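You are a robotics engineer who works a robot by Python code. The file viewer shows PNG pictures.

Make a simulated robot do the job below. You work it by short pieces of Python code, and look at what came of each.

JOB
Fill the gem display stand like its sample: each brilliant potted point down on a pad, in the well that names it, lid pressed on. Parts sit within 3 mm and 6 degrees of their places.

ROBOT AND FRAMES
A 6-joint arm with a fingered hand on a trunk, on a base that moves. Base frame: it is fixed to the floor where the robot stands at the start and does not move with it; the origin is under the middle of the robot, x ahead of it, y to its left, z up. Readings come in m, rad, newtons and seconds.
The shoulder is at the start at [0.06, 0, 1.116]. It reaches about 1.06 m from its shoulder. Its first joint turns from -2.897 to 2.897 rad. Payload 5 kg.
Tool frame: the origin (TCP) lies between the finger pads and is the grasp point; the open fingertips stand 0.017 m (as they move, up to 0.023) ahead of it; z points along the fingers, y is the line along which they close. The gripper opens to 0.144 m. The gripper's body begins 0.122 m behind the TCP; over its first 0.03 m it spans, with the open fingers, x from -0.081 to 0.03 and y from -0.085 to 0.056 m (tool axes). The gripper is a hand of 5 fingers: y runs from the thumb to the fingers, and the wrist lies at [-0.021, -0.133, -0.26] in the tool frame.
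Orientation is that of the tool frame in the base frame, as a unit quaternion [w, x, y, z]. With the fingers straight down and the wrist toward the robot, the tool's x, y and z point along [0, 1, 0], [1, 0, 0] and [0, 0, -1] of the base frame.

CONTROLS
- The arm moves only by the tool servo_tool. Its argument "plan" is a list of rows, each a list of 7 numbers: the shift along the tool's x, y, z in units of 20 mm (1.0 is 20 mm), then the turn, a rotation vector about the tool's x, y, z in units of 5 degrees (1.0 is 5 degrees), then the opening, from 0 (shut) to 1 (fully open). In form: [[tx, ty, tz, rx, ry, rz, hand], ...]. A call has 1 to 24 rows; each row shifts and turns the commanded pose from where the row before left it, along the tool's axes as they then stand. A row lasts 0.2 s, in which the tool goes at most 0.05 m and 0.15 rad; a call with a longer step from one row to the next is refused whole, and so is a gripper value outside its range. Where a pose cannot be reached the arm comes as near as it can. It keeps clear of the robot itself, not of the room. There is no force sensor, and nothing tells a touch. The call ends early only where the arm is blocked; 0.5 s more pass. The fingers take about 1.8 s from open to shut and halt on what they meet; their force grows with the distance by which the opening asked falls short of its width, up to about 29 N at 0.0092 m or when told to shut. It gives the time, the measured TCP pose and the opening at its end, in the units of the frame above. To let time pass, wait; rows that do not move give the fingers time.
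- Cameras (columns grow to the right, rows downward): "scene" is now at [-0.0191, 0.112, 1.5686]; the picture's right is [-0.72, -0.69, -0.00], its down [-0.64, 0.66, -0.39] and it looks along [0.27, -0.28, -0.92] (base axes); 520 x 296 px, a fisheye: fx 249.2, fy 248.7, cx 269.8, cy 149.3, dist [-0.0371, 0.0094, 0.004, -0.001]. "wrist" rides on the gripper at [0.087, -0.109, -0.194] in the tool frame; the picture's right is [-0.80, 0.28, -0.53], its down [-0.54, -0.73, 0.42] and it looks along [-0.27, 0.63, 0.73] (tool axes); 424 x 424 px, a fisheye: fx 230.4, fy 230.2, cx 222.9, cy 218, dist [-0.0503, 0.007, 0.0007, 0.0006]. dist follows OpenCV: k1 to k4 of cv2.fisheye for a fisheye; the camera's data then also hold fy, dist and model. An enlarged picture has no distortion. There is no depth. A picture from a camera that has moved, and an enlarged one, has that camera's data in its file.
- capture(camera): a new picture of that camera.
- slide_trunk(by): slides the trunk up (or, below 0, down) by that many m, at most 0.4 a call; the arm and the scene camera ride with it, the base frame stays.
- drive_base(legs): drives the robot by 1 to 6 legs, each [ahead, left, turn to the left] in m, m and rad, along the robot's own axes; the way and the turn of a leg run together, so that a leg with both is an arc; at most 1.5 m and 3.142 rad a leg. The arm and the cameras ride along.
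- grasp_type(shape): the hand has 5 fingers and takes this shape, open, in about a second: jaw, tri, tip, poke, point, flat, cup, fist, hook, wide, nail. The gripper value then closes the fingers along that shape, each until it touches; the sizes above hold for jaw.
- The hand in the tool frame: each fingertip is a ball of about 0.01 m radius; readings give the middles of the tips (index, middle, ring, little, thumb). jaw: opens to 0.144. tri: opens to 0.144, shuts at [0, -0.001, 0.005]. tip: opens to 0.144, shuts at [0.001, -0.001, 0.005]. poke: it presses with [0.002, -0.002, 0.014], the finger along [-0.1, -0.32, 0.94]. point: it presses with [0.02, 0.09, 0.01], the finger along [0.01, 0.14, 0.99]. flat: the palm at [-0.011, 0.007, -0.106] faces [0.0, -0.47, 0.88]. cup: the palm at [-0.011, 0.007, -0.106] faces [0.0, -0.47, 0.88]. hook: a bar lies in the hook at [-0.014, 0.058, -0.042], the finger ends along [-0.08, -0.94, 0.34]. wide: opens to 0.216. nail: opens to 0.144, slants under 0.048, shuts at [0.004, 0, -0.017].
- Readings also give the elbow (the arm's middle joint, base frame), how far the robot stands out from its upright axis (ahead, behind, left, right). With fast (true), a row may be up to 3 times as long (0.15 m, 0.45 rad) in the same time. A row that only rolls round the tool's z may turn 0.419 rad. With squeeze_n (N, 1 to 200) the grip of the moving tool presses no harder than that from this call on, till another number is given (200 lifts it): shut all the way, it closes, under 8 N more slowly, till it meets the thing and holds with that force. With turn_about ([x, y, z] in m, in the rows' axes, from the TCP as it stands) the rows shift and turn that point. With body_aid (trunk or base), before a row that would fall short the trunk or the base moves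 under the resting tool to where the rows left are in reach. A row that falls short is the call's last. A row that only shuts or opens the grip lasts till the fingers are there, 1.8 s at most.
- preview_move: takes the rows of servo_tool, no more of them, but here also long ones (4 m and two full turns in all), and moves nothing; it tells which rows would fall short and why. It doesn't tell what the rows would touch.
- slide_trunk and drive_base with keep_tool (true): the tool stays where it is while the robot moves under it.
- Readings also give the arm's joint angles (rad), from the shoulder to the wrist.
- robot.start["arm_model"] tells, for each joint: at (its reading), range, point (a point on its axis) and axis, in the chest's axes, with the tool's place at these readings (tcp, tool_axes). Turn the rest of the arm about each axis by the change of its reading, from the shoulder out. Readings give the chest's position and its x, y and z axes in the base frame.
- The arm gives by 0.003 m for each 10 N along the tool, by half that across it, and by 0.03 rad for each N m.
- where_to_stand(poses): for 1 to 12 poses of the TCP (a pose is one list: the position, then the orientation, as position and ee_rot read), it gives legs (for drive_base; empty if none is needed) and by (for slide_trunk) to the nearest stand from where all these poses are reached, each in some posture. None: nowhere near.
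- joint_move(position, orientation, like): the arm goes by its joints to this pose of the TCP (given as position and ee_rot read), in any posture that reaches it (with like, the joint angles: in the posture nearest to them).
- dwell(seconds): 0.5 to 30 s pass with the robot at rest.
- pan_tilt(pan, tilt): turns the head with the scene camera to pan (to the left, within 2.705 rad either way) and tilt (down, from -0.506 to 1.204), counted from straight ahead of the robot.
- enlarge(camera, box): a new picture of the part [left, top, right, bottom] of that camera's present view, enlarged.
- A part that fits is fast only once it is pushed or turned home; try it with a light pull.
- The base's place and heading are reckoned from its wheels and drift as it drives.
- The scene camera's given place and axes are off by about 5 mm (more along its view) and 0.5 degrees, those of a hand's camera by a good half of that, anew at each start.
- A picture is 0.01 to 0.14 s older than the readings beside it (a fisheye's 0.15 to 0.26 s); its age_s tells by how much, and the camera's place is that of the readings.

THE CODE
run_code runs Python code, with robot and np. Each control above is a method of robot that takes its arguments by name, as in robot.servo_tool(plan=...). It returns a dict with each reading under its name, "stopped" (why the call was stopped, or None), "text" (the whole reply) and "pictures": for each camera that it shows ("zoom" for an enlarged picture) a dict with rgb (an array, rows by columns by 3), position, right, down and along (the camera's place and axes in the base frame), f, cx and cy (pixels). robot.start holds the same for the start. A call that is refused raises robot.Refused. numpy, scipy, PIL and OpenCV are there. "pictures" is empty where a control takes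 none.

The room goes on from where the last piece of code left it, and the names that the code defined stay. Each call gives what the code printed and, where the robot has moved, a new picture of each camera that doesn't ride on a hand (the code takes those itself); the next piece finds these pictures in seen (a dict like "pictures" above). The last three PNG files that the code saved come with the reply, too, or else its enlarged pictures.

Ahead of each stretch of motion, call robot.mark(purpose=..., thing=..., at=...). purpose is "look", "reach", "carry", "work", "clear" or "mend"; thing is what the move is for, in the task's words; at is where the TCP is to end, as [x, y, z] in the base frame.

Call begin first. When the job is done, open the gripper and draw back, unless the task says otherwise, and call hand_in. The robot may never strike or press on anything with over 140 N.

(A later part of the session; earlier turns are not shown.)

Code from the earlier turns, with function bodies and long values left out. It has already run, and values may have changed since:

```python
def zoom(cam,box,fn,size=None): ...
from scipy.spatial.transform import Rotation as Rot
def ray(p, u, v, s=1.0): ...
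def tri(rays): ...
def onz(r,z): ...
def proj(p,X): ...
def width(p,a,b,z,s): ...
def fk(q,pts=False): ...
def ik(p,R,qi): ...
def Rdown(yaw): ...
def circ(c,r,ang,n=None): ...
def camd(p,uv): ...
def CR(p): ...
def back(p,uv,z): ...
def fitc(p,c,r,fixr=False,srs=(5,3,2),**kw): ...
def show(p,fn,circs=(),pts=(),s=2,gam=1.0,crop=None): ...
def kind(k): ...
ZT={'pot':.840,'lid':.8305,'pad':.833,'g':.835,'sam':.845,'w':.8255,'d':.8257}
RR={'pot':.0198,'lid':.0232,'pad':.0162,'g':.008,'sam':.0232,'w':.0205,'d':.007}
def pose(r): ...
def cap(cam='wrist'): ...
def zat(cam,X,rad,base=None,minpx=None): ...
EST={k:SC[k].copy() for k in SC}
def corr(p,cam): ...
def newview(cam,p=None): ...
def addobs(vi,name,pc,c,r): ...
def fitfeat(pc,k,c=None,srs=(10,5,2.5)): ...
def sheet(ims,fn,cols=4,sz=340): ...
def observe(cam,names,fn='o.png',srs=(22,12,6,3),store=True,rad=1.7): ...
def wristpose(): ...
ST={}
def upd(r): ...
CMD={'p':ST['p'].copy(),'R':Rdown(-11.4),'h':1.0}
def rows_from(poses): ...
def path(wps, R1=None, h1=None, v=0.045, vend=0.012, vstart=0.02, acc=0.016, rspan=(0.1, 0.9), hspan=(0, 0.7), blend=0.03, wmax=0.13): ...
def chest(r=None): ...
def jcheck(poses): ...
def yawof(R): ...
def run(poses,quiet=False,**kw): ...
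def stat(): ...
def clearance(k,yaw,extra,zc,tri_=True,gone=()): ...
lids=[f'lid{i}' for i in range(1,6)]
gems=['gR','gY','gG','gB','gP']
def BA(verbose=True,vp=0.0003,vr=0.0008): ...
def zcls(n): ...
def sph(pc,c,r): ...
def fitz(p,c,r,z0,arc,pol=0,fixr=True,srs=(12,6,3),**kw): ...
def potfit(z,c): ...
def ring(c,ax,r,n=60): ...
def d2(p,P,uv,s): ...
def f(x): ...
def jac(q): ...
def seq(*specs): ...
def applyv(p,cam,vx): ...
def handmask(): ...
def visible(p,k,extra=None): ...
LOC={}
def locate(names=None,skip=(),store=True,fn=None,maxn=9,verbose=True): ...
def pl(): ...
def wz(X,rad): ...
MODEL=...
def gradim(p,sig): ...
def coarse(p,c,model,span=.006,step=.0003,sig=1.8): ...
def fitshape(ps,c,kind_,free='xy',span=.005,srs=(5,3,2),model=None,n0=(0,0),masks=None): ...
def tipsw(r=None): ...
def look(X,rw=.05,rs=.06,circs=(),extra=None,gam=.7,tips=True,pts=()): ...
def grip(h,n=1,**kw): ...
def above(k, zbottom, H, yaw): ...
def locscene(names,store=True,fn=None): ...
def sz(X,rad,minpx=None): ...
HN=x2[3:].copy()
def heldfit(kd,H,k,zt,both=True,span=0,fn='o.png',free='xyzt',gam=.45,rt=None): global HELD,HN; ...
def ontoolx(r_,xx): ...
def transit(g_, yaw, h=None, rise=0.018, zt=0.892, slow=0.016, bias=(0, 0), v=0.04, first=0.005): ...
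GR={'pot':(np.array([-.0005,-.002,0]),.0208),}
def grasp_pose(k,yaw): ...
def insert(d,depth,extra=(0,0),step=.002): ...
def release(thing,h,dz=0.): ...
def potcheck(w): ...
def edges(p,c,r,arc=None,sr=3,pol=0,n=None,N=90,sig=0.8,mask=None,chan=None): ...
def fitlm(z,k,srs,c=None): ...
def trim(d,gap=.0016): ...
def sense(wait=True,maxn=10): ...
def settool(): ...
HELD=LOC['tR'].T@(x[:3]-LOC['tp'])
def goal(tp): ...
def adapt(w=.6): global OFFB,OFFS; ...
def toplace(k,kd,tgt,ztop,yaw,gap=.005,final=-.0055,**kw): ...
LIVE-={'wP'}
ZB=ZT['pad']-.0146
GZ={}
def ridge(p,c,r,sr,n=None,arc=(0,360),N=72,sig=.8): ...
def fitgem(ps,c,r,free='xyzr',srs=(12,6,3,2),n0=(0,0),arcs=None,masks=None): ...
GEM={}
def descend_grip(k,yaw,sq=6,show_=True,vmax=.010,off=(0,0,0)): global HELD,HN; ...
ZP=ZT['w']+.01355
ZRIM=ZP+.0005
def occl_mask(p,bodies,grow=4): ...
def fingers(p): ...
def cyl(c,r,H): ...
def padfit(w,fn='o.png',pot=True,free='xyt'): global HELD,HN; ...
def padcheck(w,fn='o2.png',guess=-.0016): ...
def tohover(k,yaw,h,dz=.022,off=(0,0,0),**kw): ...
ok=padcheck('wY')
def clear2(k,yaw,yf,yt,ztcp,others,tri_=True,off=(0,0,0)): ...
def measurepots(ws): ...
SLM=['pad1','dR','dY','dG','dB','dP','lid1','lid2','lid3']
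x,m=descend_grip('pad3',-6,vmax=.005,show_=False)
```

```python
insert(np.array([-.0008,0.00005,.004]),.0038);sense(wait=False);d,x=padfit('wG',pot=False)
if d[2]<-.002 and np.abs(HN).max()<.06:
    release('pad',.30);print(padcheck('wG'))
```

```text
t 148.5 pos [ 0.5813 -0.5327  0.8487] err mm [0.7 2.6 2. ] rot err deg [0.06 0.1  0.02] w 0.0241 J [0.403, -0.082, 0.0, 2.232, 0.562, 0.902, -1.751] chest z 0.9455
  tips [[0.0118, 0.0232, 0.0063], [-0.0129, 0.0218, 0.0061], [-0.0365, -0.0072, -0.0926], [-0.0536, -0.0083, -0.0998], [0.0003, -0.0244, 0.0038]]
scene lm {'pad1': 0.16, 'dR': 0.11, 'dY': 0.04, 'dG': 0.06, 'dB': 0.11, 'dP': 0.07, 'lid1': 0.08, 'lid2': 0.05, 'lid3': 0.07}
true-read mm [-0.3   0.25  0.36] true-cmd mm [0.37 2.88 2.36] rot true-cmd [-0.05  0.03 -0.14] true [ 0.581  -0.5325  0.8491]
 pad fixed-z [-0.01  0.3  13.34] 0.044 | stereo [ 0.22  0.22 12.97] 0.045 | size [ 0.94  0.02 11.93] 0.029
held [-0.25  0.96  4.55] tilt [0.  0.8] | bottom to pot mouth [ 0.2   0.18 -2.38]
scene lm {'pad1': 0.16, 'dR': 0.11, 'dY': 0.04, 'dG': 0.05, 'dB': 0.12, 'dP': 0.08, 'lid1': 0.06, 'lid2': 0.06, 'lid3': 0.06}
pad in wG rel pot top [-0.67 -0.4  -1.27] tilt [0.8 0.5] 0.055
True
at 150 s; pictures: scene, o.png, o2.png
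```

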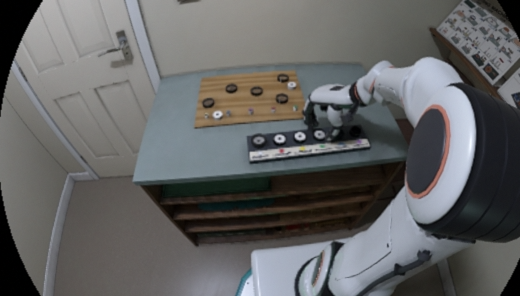

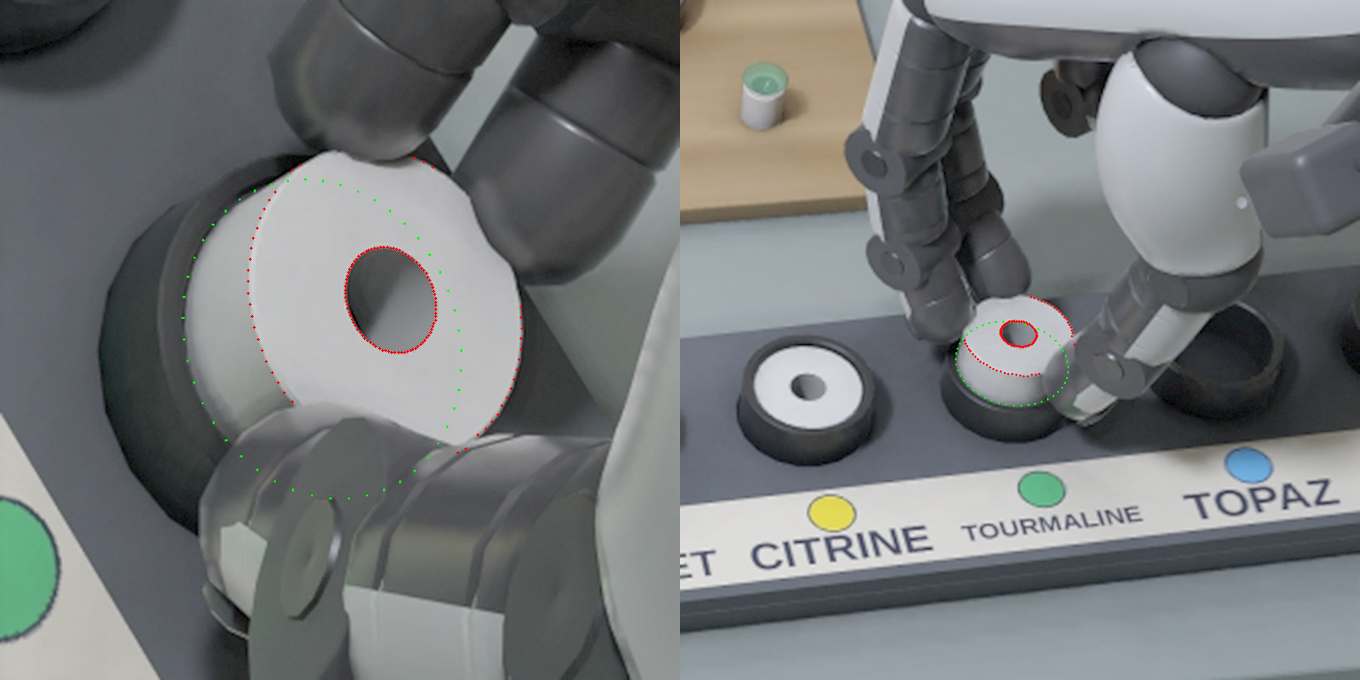

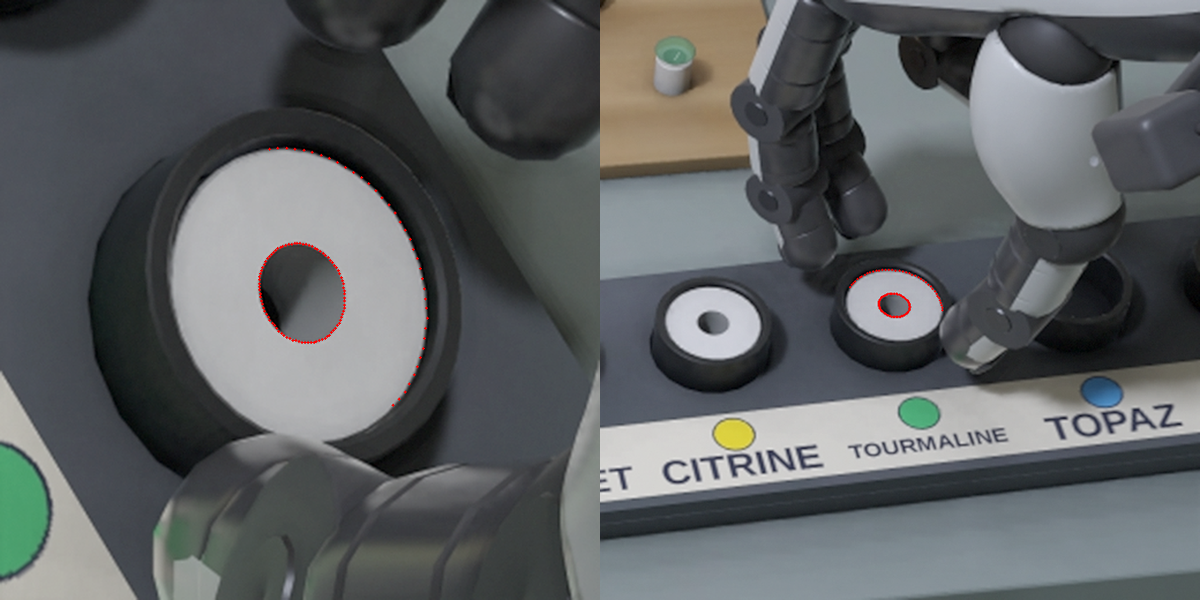

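```python
zz=tohover('pad1',-3,.30,rise=.008,zt=.885)
```

```text
ik err 0.0 min|J6| 0.52 max step 0.31 end [-0.47  0.24  0.    1.85 -0.57  0.54  0.51]
18 rows
t 154.8 pos [ 0.7731 -0.2404  0.852 ] err mm [0.8 2.3 2.8] rot err deg [-0.08  0.08 -0.08] w 0.0419 J [-0.473, 0.243, 0.0, 1.841, -0.576, 0.555, 0.515] chest z 0.9456
  tips [[0.0134, 0.0316, 0.006], [-0.0126, 0.0322, 0.006], [-0.0347, -0.0103, -0.0778], [-0.0515, -0.0113, -0.0892], [0.0, -0.033, 0.0045]]
lm {} bad ['lid4']
true-read mm [-0.2  -0.39  0.  ] true-cmd mm [0.56 1.93 2.84] rot true-cmd [-0.17  0.11 -0.2 ] true [ 0.7729 -0.2408  0.852 ]
pad1 moved [ 0.12 -2.28  0.  ] 0.054 hand off [-0.4 -0.6 23.9]
at 155 s; pictures: scene, o.png
```

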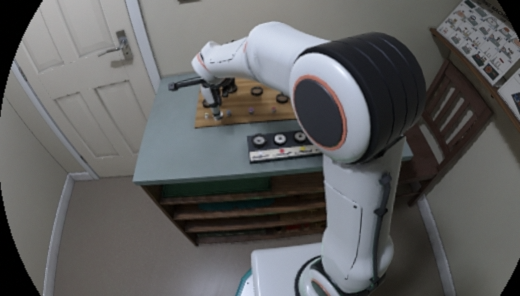

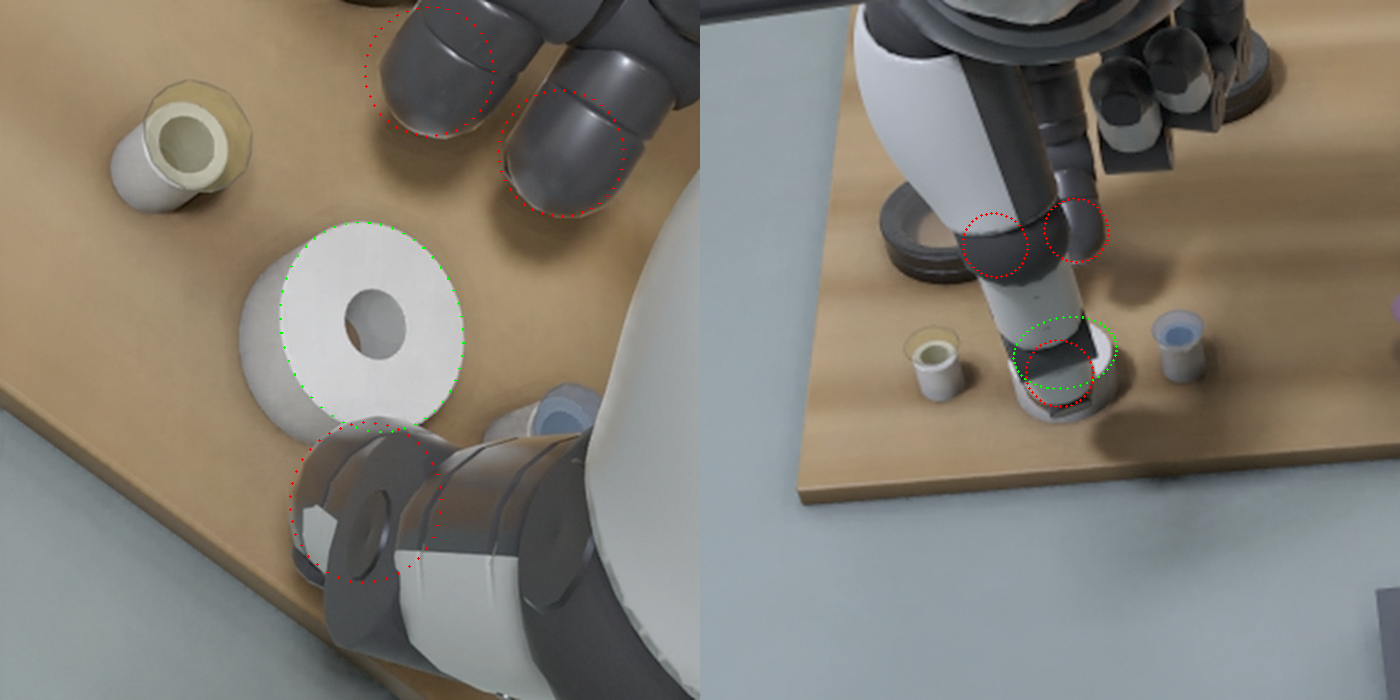

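```python
RR['t']=.0046;zt_=[]
for g in gems:
    zw,zs=GZ[g];c0=np.r_[EST[g][:2],ZB+.0137]
    x,e,m=fitshape([zw,zs],c0,'pad',span=0,free='xyz',model=[(0,.0046,(0,360),1)],srs=(4,3,2));print(g,x[:3],round((x[2]-ZB)*1e3,2),((x[:2]-EST[g][:2])*1e3).round(2),round(m,3));zt_.append(x[2])
ZT['t']=float(np.median(zt_))
for g in gems:
    x,e,m=fitshape(list(GZ[g]),np.r_[EST[g][:2],ZT['t']],'pad',span=0,free='xy',model=[(0,.0046,(0,360),1)],srs=(4,3,2));EST['t'+g[1]]=x[:3].copy();LIVE.add('t'+g[1])
_fitlm=fitlm
def fitlm(z,k,srs,c=None):
    if kind(k)=='t':
        c=EST[k]
        if srs[0]>10: c=coarse(z,np.array(c),[(0,.0046,(0,360),1),(-.0003,.0068,(0,360),0)],span=.0035,step=.0003);srs=(5,3)
        c,r,e,m=fitc(z,c,RR['t'],srs=srs,pol=1);return c,r,e,(m if len(e)>70 else 9)
    return _fitlm(z,k,srs,c)
locate(names=['pad1','tY','tP','tR','tG','lid4'],store=False,fn='o2.png')
```

```text
gR [ 0.7417 -0.4316  0.8232] 13.67 [0.07 0.28] 0.024
gY [ 0.7861 -0.2017  0.8233] 13.79 [-0.    0.04] 0.059
gG [ 0.7268 -0.5082  0.8234] 13.89 [-0.07  0.12] 0.032
gB [ 0.7713 -0.2783  0.8232] 13.7 [0.01 0.03] 0.032
gP [ 0.7565 -0.355   0.8233] 13.74 [-0.02 -0.08] 0.039
lm {'pad1': 0.03, 'tY': 0.09, 'tR': 0.09, 'tG': 0.04, 'lid4': 0.06} bad ['tP']
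true-read mm [ 0.27  1.26 -1.23] true-cmd mm [1.02 3.58 1.6 ] rot true-cmd [-0.05  0.09 -0.14] true [ 0.7734 -0.2391  0.8508]
at 155 s; pictures: o2.png
```

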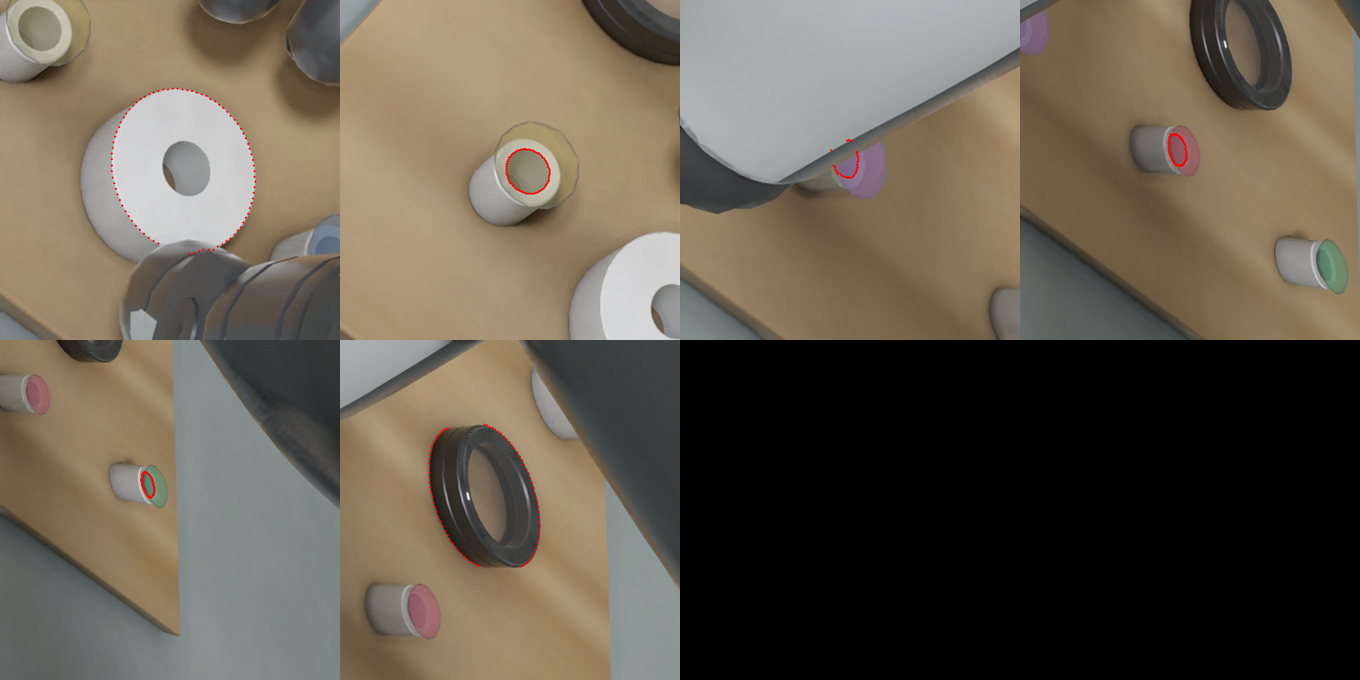

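```python
import inspect
def padfit(w,fn='o.png',pot=True,free='xyt'):
    global HELD,HN
    c=LOC['tp']+LOC['tR']@HELD;P=EST['pot'+w]
    zw=wz((c+P)/2-[0,0,.003],.034);zs=sz((c+P)/2,.04,minpx=50);ps=[zw,zs];fm=[occl_mask(p,fingers(p),2) for p in ps]
    c=coarse(zw,c,MODEL['pad'],span=.0025)
    inside=c[2]-.0146<ZRIM;mdl=MODEL['pad'][:2] if inside else MODEL['pad']
    x,e,m=fitshape([zw],c,'pad',span=0,free=free,n0=HN,masks=fm[:1],model=mdl)
    xs,es,ms=fitshape(ps,x[:3],'pad',span=0,free='xyzt',n0=x[3:],masks=fm,model=mdl)
    print(' pad fixed-z',((x[:3]-P)*1e3).round(2),round(m,3),'| stereo',((xs[:3]-P)*1e3).round(2),round(ms,3))
    x=np.r_[x[:3]*.55+xs[:3]*.45,x[3:]]
    ep=[[],[]]
    if pot:
        mk=[occl_mask(p,fingers(p)+[cyl(x[:3],.0166,.0146)],3) for p in ps]
        mdl=[(0,.0199,(80,280),0),(0,.01695,(0,360),1)]
        try:
            y,ep,mp=fitshape(ps,P,'pot',span=0,free='xy',masks=mk,model=mdl,srs=(6,4,2));n=sum(len(q) for q in ep[0])
            print(' pot rel well',((y[:2]-EST[w][:2])*1e3).round(2),'was',((P[:2]-EST[w][:2])*1e3).round(2),round(mp,3),n)
            if n>20 and mp<.12 and np.linalg.norm(y[:2]-EST[w][:2])<.0011: EST['pot'+w]=P=y[:3].copy()
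        except Exception as ex: print('pot fit failed',ex)
    ax=Rot.from_rotvec([x[3],x[4],0]).apply([0,0,1.]);d=x[:3]-ax*.0146-np.r_[P[:2],ZRIM]
    HELD=LOC['tR'].T@(x[:3]-LOC['tp']);HN=x[3:].copy()
    print('held',(HELD*1e3).round(2),'tilt',np.degrees(HN).round(1),'| bottom to pot mouth',(d*1e3).round(2))
    if fn:sheet([show(p,None,pts=list(a)+list(b),circs=[(P,.01695)],gam=.55,s=1.6) for p,a,b in zip(ps,es,ep)],fn,2,680)
    return d,x
SLM=['dR','dY','dG','dB','dP','lid1','lid2','lid3','lid4']
x,m=descend_grip('pad1',-3,vmax=.005,show_=False)
assert m<.2 and 0.015<ST['r']['gripper_width']<.034
HELD[1]=(HELD[1]+.0004)*.5
toplace('pad','pad','potwB',ZRIM,22,rise=.024,zt=.892,gap=.004,final=-.0035)
d,x=padfit('wB')
```

```text
t 157.8 pos [ 0.7731 -0.2434  0.8287] err mm [0.9 0.4 2.2] rot err deg [-0.08  0.08 -0.08] w 0.0261 J [-0.469, 0.269, 0.0, 1.866, -0.604, 0.499, 0.574] chest z 0.9464
  tips [[0.0124, 0.0213, 0.0059], [-0.013, 0.0213, 0.0049], [-0.0348, -0.0098, -0.0847], [-0.0513, -0.0098, -0.0947], [0.0004, -0.0249, 0.0034]]
lm {'tY': 0.01, 'tR': 0.09, 'tG': 0.1} bad []
true-read mm [ 0.39  1.46 -0.42] true-cmd mm [1.25 1.88 1.75] rot true-cmd [-0.22  0.12 -0.27] true [ 0.7735 -0.2419  0.8283]
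pad1 shift [ 0.17 -0.13  0.  ] 0.048 in tool [1.58 0.17 4.14] free fit [ 0.04 -0.   -0.08] [-1.4  0.8] 0.027
ik err 0.0 min|J6| 0.49 max step 0.28 end [ 0.56  0.01  0.    2.13  0.52  1.03 -1.9 ]
22 rows
t 163.2 pos [ 0.573  -0.5976  0.8552] err mm [1.  2.7 1.5] rot err deg [ 0.19 -0.13 -0.24] w 0.0233 J [0.55, -0.002, 0.0, 2.129, 0.517, 1.025, -1.883] chest z 0.9451
  tips [[0.0132, 0.0209, 0.0064], [-0.013, 0.0213, 0.0049], [-0.0353, -0.006, -0.0935], [-0.0517, -0.0075, -0.0998], [0.0, -0.0241, 0.0042]]
scene lm {'dR': 0.12, 'dY': 0.03, 'dG': 0.06, 'dB': 0.11, 'dP': 0.06, 'lid1': 0.03, 'lid2': 0.01, 'lid3': 0.05, 'lid4': 0.08}
true-read mm [-0.4  -0.12  0.52] true-cmd mm [0.51 2.52 1.95] rot true-cmd [ 0.07 -0.18 -0.36] true [ 0.5725 -0.5978  0.8556]
 pad fixed-z [-0.05  0.47 19.68] 0.036 | stereo [ 0.22  0.4  19.24] 0.058
 pot rel well [0.48 0.07] was [0.51 0.05] 0.092 30
held [1.89 0.35 4.34] tilt [ 0.2 -1.4] | bottom to pot mouth [0.45 0.46 4.39]
at 164 s; pictures: scene, o.png
```

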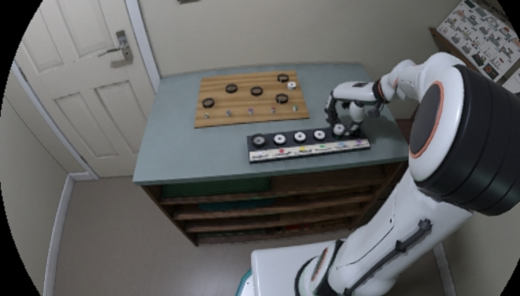

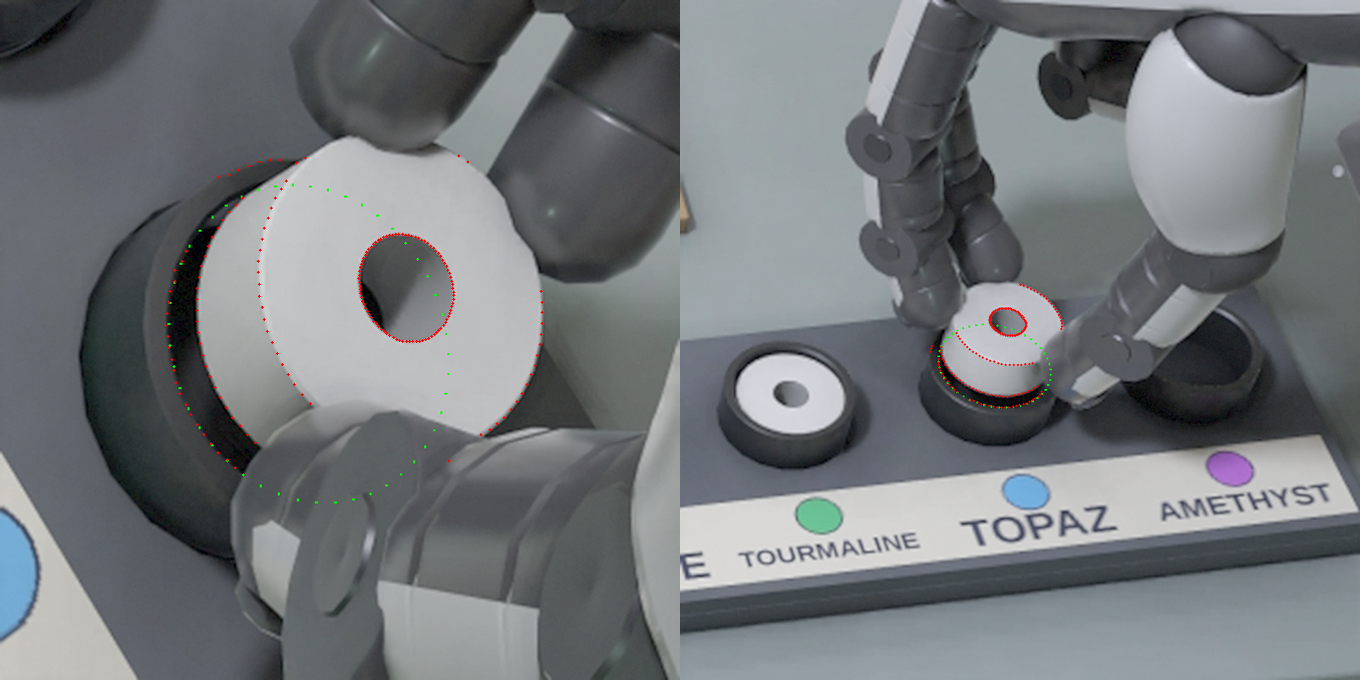

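```python
insert(d*[.9,1,1],.004);sense(wait=False);d,x=padfit('wB',pot=False)
if d[2]<-.002 and np.abs(HN).max()<.06:
    release('pad',.30);print(padcheck('wB'))
oth=['lid5','lid4','lid3']+gems
for off in(0,-.002):
    print([(y,*clear2('pad5',y,.029,.030,ZB+.0186,oth,off=Rdown(y)@[0,off,0])) for y in(8,12,15,18,55,60,65,70,75,80)])
o,C=chest()
for y in(60,65,70,75):
    q,e=ik(C.T@(np.r_[EST['pad5'][:2],.828]-o),C.T@Rdown(y),np.array([.2,.9,0,.9,.1,1.6,-2.2]));print(y,q.round(2),round(e,4))
```

```text
t 165.1 pos [ 0.5719 -0.5993  0.8464] err mm [0.3 1.5 1.1] rot err deg [ 0.16  0.03 -0.24] w 0.0233 J [0.552, 0.01, 0.0, 2.14, 0.536, 1.007, -1.901] chest z 0.9451
  tips [[0.0132, 0.0209, 0.0064], [-0.013, 0.0213, 0.0049], [-0.0353, -0.006, -0.0935], [-0.0517, -0.0075, -0.0998], [0.0, -0.0241, 0.0042]]
scene lm {'dR': 0.14, 'dY': 0.05, 'dG': 0.06, 'dB': 0.12, 'dP': 0.09, 'lid1': 0.15, 'lid2': 0.05, 'lid3': 0.08, 'lid4': 0.09}
true-read mm [-0.23  1.02  0.81] true-cmd mm [0.09 2.52 1.93] rot true-cmd [ 0.08 -0.17 -0.35] true [ 0.5717 -0.5983  0.8472]
 pad fixed-z [-0.71 -0.11 11.08] 0.027 | stereo [-0.39 -0.22 10.59] 0.04
held [1.71 0.46 4.56] tilt [ 0.2 -1.8] | bottom to pot mouth [-0.1  -0.11 -4.23]
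scene lm {'dR': 0.13, 'dY': 0.04, 'dG': 0.06, 'dB': 0.11, 'dP': 0.07, 'lid1': 0.02, 'lid2': 0.02, 'lid3': 0.04, 'lid4': 0.09}
pad in wB rel pot top [ 0.48  0.5  -1.55] tilt [0.2 0.8] 0.043
True
[(8, np.float64(-0.8), 'lid5'), (12, np.float64(0.4), 'lid5'), (15, np.float64(0.4), 'lid5'), (18, np.float64(-0.5), 'lid5'), (55, np.float64(0.2), 'lid5'), (60, np.float64(1.9), 'lid5'), (65, np.float64(4.0), 'lid5'), (70, np.float64(6.2), 'lid5'), (75, np.float64(8.6), 'lid5'), (80, np.float64(11.2), 'lid5')]
[(8, np.float64(0.8), 'lid5'), (12, np.float64(2.1), 'lid5'), (15, np.float64(2.0), 'lid5'), (18, np.float64(1.1), 'lid5'), (55, np.float64(1.2), 'lid5'), (60, np.float64(2.8), 'lid5'), (65, np.float64(4.5), 'lid5'), (70, np.float64(6.5), 'lid5'), (75, np.float64(8.7), 'lid5'), (80, np.float64(11.1), 'lid5')]
60 [ 0.21  0.87  0.    0.93  0.2   1.57 -2.08] 0.0
65 [ 0.21  0.92  0.    0.84  0.15  1.68 -2.17] 0.0
70 [ 0.2   0.98  0.    0.74  0.09  1.79 -2.26] 0.0
75 [ 0.2   1.05  0.    0.61  0.02  1.92 -2.36] 0.0
at 167 s; pictures: scene, o.png, o2.png
```

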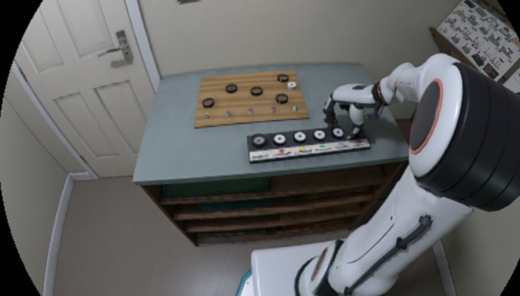

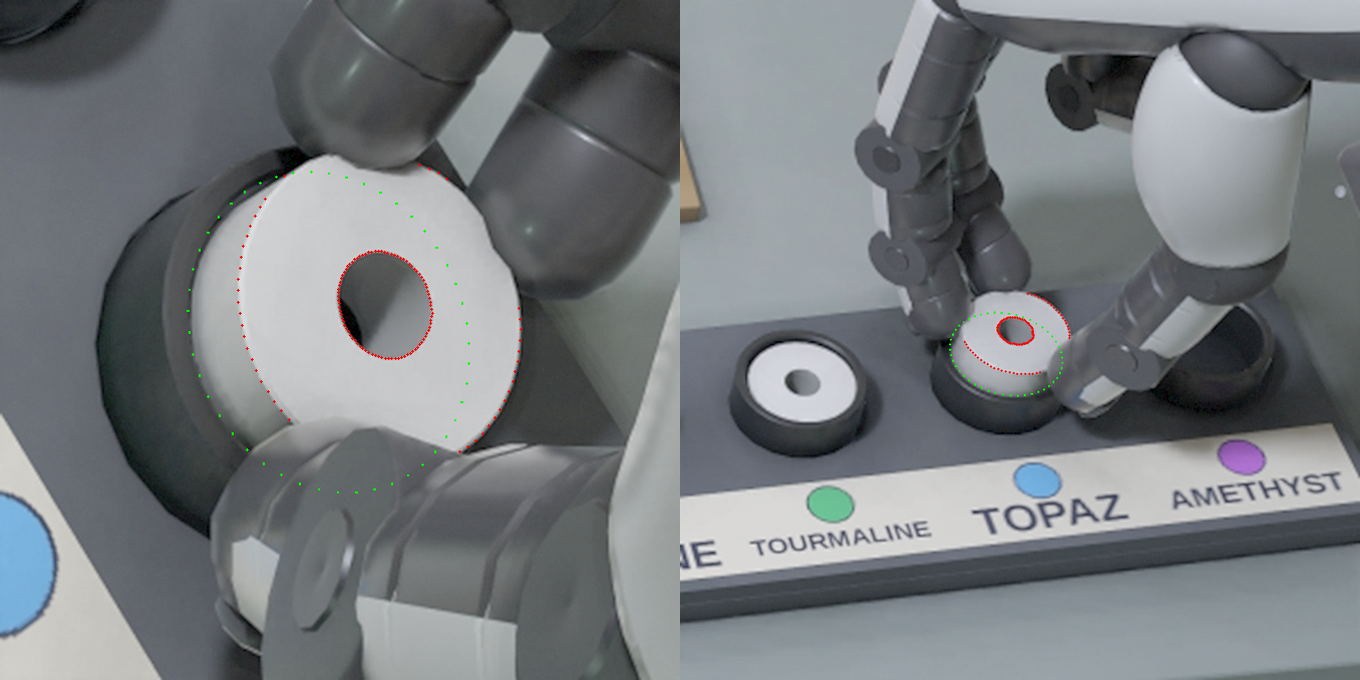

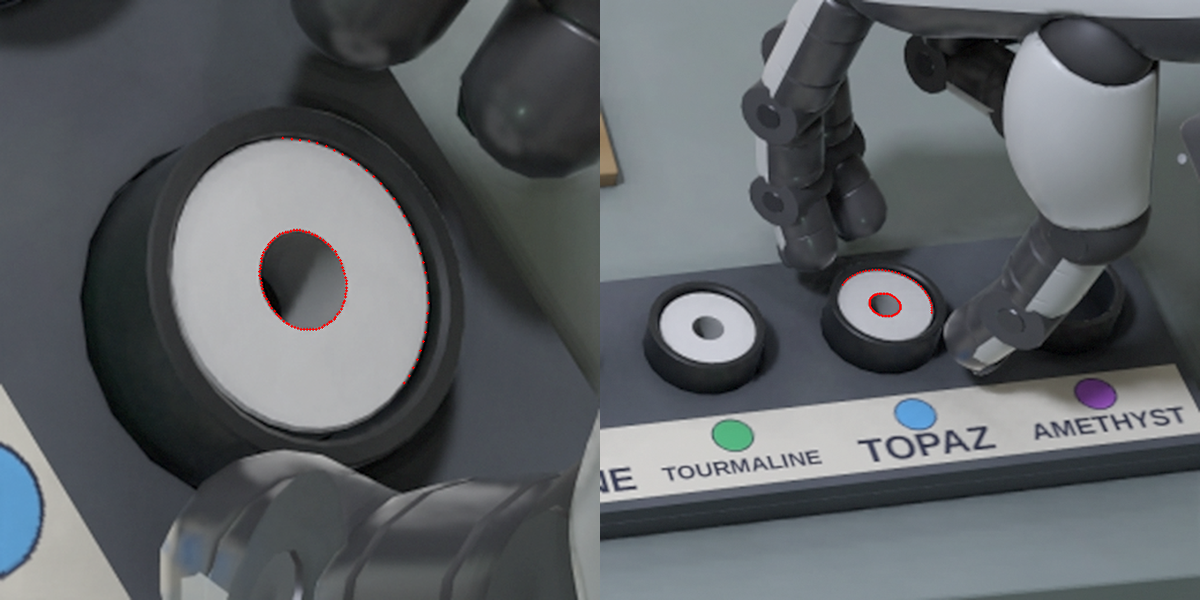

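```python
tg=grasp_pose('pad5',68);pp=transit(goal(tg)+[0,0,.022],68,.28,rise=.008,zt=.885)
pv=robot.preview_move(plan=rows_from(pp[:24]))['text'];print(len(pp),pv)
if pv.startswith('every row is in reach'): zz=tohover('pad5',68,.28,rise=.008,zt=.885)
```

```text
17 every row is in reach
fingertips at the last pose, as now bent (base frame): [[0.852, -0.509, 0.844], [0.874, -0.517, 0.844], [0.88, -0.565, 0.93], [0.895, -0.572, 0.939], [0.839, -0.573, 0.845]]
ik err 0.0 min|J6| 1.02 max step 0.25 end [ 0.21  0.95  0.    0.74  0.09  1.8  -2.22]
17 rows
t 170.8 pos [ 0.8514 -0.5423  0.849 ] err mm [0.1 2.1 1. ] rot err deg [0.18 0.32 0.21] w 0.0394 J [0.204, 0.944, 0.0, 0.747, 0.089, 1.798, -2.22] chest z 0.9463
  tips [[0.0119, 0.0313, 0.0061], [-0.012, 0.0301, 0.0055], [-0.0347, -0.0101, -0.0788], [-0.0515, -0.0111, -0.0883], [0.0001, -0.0321, 0.0053]]
lm {'lid4': 0.16, 'tG': 0.06, 'lid3': 0.11, 'tR': 0.06, 'tP': 0.07, 'lid2': 0.08, 'tB': 0.04, 'tY': 0.04} bad ['lid1']
true-read mm [-0.32  0.42 -0.47] true-cmd mm [-0.18  2.53  0.51] rot true-cmd [ 0.2   0.04 -0.05] true [ 0.8511 -0.5419  0.8485]
pad5 moved [-0.01  0.02  0.  ] 0.041 hand off [-1.1  0.3 20.4]
at 171 s; pictures: scene, o.png
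```

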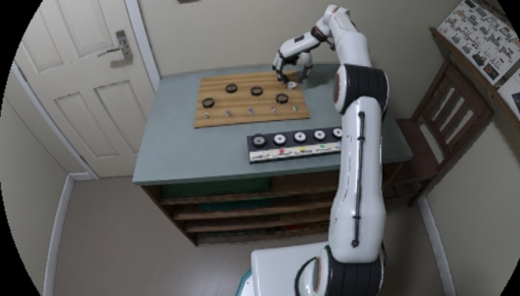

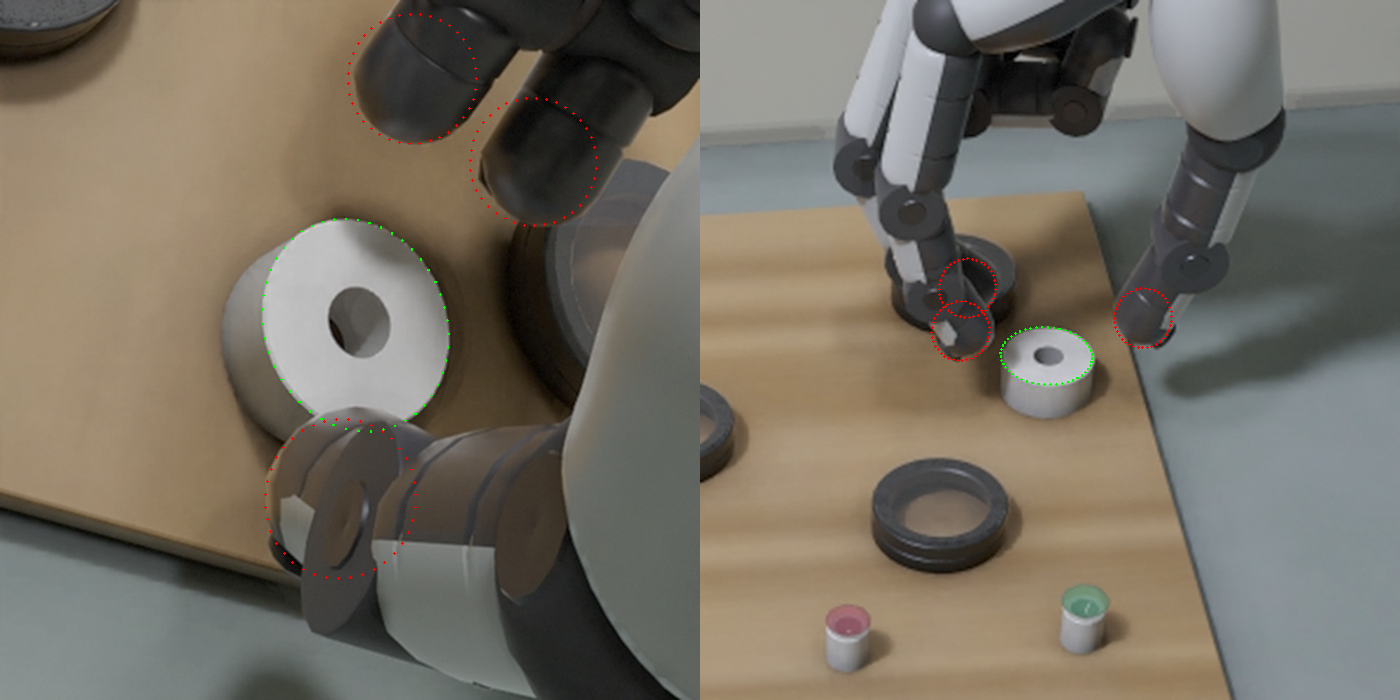

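```python
x,m=descend_grip('pad5',68,vmax=.005,show_=False,off=(-.0004,0,0))
assert m<.2 and 0.015<ST['r']['gripper_width']<.034
HELD[1]=(HELD[1]+.0004)*.5
toplace('pad','pad','potwP',ZRIM,22,rise=.02,zt=.888,gap=.004,final=-.0035)
d,x=padfit('wP')
```

```text
t 173.0 pos [ 0.854  -0.5431  0.829 ] err mm [2.  1.6 1.4] rot err deg [0.18 0.32 0.21] w 0.0217 J [0.204, 0.958, 0.0, 0.771, 0.11, 1.756, -2.225] chest z 0.9462
  tips [[0.0122, 0.0225, 0.0065], [-0.0125, 0.0219, 0.0052], [-0.0353, -0.0099, -0.0811], [-0.0502, -0.0111, -0.0891], [-0.0003, -0.0247, 0.0054]]
lm {'lid4': 0.13, 'tG': 0.12, 'lid3': 0.06, 'tR': 0.06, 'tP': 0.05, 'lid2': 0.05, 'tB': 0.07, 'tY': 0.03} bad ['lid1']
true-read mm [-1.31  0.44  0.81] true-cmd mm [0.69 2.06 2.18] rot true-cmd [ 0.11  0.03 -0.05] true [ 0.8527 -0.5427  0.8298]
pad5 shift [ 0.46 -0.92  0.  ] 0.056 in tool [-0.17 -0.13  5.67] free fit [-0.43 -0.25  0.71] [ 0.5 -0. ] 0.029
ik err 0.0 min|J6| 1.13 max step 0.23 end [ 0.67  0.1   0.    2.01  0.47  1.13 -2.  ]
19 rows
t 177.1 pos [ 0.5613 -0.6589  0.8564] err mm [0.  3.1 1.1] rot err deg [0.06 0.1  0.02] w 0.0223 J [0.668, 0.096, 0.0, 2.014, 0.468, 1.129, -1.993] chest z 0.9462
  tips [[0.0122, 0.0225, 0.0065], [-0.0123, 0.0202, 0.006], [-0.036, -0.0065, -0.0922], [-0.052, -0.0078, -0.1005], [-0.0003, -0.0247, 0.0054]]
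scene lm {'dR': 0.12, 'dY': 0.05, 'dG': 0.06, 'dB': 0.13, 'dP': 0.08, 'lid1': 0.14, 'lid2': 0.07, 'lid3': 0.07, 'lid4': 0.11}
true-read mm [ 0.19 -0.43 -0.14] true-cmd mm [0.22 2.72 1.32] rot true-cmd [ 0.11 -0.2  -0.15] true [ 0.5615 -0.6592  0.8567]
 pad fixed-z [ 0.45  0.36 19.19] 0.039 | stereo [-0.19  0.54 20.15] 0.059
 pot rel well [0.03 0.15] was [0.04 0.15] 0.129 30
held [0.06 0.28 5.24] tilt [-0.4 -1.7] | bottom to pot mouth [0.58 0.34 4.53]
at 178 s; pictures: scene, o.png
```

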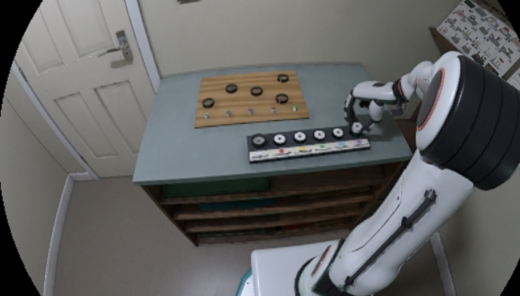

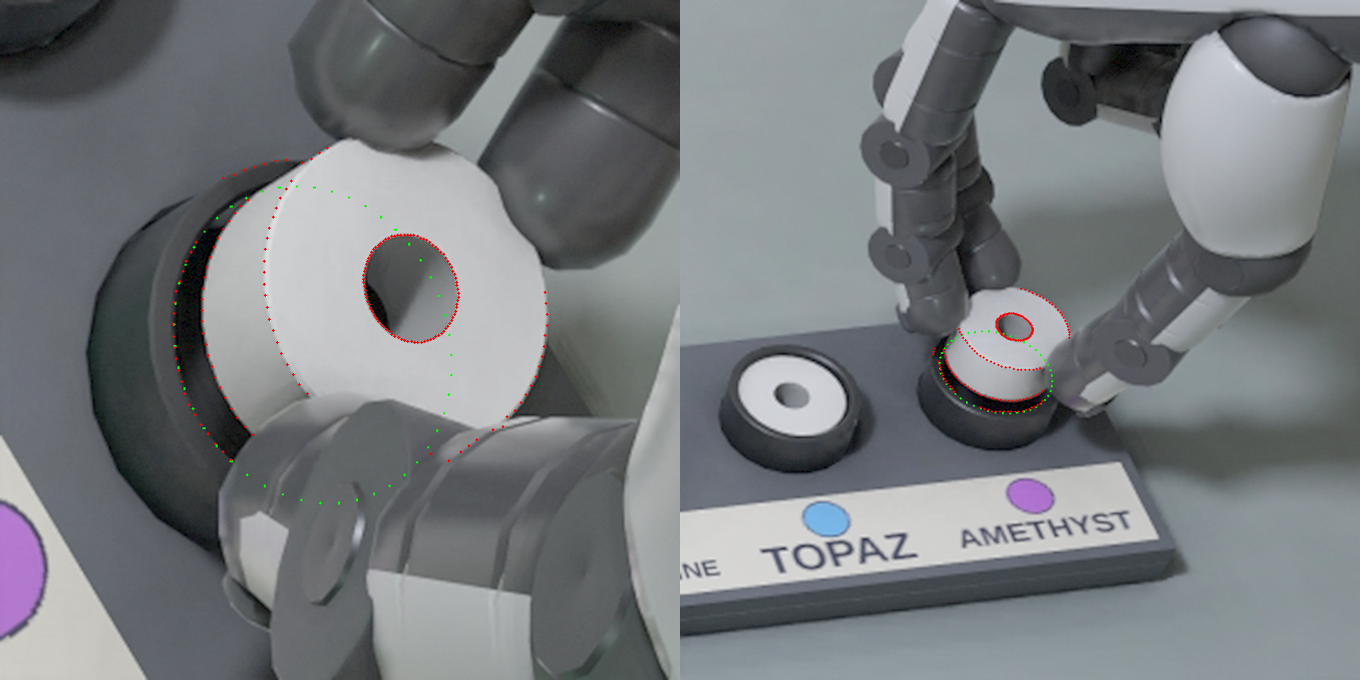

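```python
insert(d*[.7,1,1],.004);sense(wait=False);d,x=padfit('wP',pot=False)
if d[2]<-.002 and np.abs(HN).max()<.06:
    release('pad',.30);print(padcheck('wP'))
```

```text
t 179.1 pos [ 0.562  -0.6599  0.8495] err mm [1.1 2.4 2.7] rot err deg [ 0.1  -0.06  0.02] w 0.0223 J [0.67, 0.106, 0.0, 2.023, 0.483, 1.114, -2.005] chest z 0.9463
  tips [[0.0122, 0.0225, 0.0065], [-0.0123, 0.0202, 0.006], [-0.036, -0.0065, -0.0922], [-0.052, -0.0078, -0.1005], [-0.0003, -0.0247, 0.0054]]
scene lm {'dR': 0.12, 'dY': 0.05, 'dG': 0.06, 'dB': 0.13, 'dP': 0.08, 'lid1': 0.14, 'lid2': 0.06, 'lid3': 0.08, 'lid4': 0.11}
true-read mm [-0.24  0.21 -1.63] true-cmd mm [0.9  2.61 1.06] rot true-cmd [ 0.15 -0.18 -0.18] true [ 0.5618 -0.6597  0.8479]
 pad fixed-z [ 0.47 -0.08 10.83] 0.029 | stereo [ 0.17  0.   11.27] 0.041
held [0.07 0.18 5.05] tilt [-0.7 -1.7] | bottom to pot mouth [ 0.78 -0.23 -4.06]
scene lm {'dR': 0.12, 'dY': 0.05, 'dG': 0.06, 'dB': 0.13, 'dP': 0.08, 'lid1': 0.14, 'lid2': 0.07, 'lid3': 0.07, 'lid4': 0.12}
pad in wP rel pot top [-0.23 -0.18 -1.49] tilt [0.4 0.5] 0.046
True
at 181 s; pictures: scene, o.png, o2.png
```

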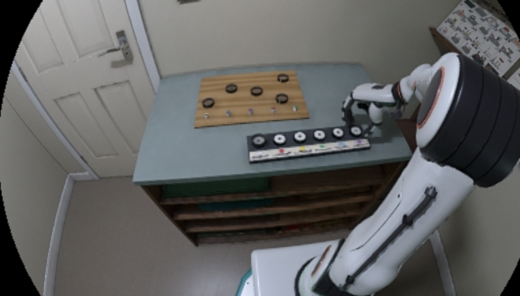

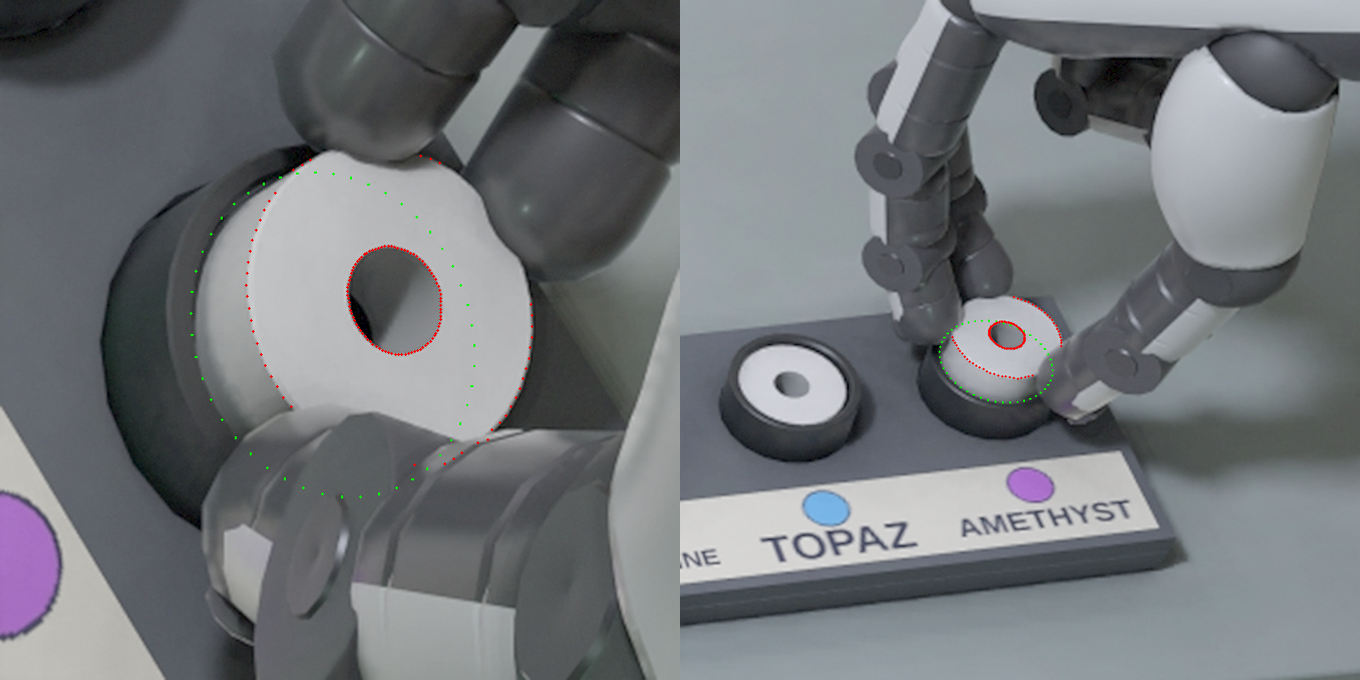

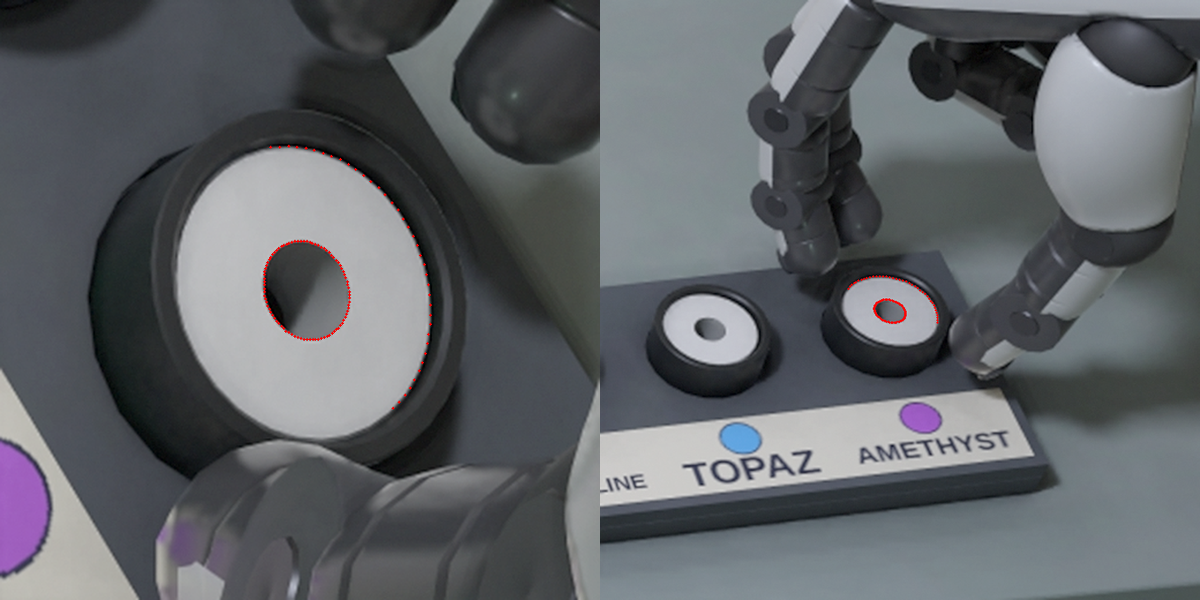

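```python
for g in gems: EST[g]=np.r_[EST['t'+g[1]][:2],ZT['t']+(GEM[g][5]-.0046)*.86+.0006];print(g,EST[g],round((GEM[g][2]-EST[g][2])*1e3,2))
tg=EST['gG']+[0,0,.0085];robot.mark(purpose='reach',thing='tourmaline brilliant',at=tg.tolist())
g_=goal(tg);p0=CMD['p'].copy()
pp=seq(([p0+[0,0,.008]],dict(v=.008,vstart=.005,vend=.008,acc=.002)),([p0+[.015,.015,.036],np.r_[g_[:2]-[.03,.02],.885],np.r_[g_[:2],.876]],dict(v=.04,vstart=.013,vend=.009,acc=.009,blend=.035)))
jcheck(pp);run(pp)
r=upd(robot.grasp_type(shape='tip'));CMD['h']=1.0;stat()
pp=path([np.r_[g_[:2],g_[2]+.020]],h1=.18,v=.0035,vstart=.0035,vend=.003,hspan=(0,.9));run(pp);sense();adapt()
zz=look(LOC['tp']-[0,0,.012],rw=.035,rs=.045,circs=[(EST['gG'],GEM['gG'][5])])
```

```text
gR [ 0.7416 -0.4316  0.8262] 0.73
gY [ 0.7861 -0.2017  0.8273] 0.4
gG [ 0.7269 -0.5082  0.8266] -0.24
gB [ 0.7713 -0.2783  0.8269] -0.04
gP [ 0.7565 -0.355   0.8277] 0.13
ik err 0.0 min|J6| 0.86 max step 0.08 end [ 0.2   0.2   0.    1.84  0.46  0.86 -1.44]
t 183.7 pos [ 0.7277 -0.5078  0.879 ] err mm [1.1 3.  3. ] rot err deg [-0.03  0.16  0.02] w 0.0415 J [0.195, 0.194, 0.0, 1.836, 0.452, 0.864, -1.428] chest z 0.9463
  tips [[0.0119, 0.0312, 0.0049], [-0.0117, 0.0319, 0.0065], [-0.0358, -0.0097, -0.0782], [-0.0517, -0.0107, -0.088], [0.0002, -0.0328, 0.0053]]
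t 184.6 pos [ 0.7275 -0.508   0.879 ] err mm [0.9 2.8 3. ] rot err deg [0.   0.   0.02] w 0.1393 J [0.195, 0.192, 0.0, 1.84, 0.457, 0.862, -1.431] chest z 0.9462
  tips [[0.0012, 0.0771, 0.0046], [-0.0128, -0.005, -0.0615], [-0.0358, -0.0097, -0.0782], [-0.0517, -0.0107, -0.088], [0.0001, -0.0816, 0.0028]]
t 186.5 pos [ 0.7276 -0.5091  0.8562] err mm [1.  1.7 2.4] rot err deg [0.   0.   0.02] w 0.0306 J [0.194, 0.218, 0.0, 1.866, 0.508, 0.815, -1.466] chest z 0.9462
  tips [[0.0007, 0.0234, 0.0065], [-0.0138, -0.0061, -0.0672], [-0.0358, -0.0097, -0.0782], [-0.0517, -0.0107, -0.088], [-0.0007, -0.0292, 0.0051]]
scene lm {'dR': 0.08, 'dY': 0.03, 'dG': 0.01, 'dB': 0.21, 'dP': 0.16, 'lid1': 0.04, 'lid2': 0.03, 'lid3': 0.05, 'lid4': 0.11}
true-read mm [ 0.25  0.91 -1.12] true-cmd mm [1.29 2.57 1.63] rot true-cmd [ 0.12 -0.16 -0.12] true [ 0.7278 -0.5082  0.8554]
at 187 s; pictures: scene, o.png
```

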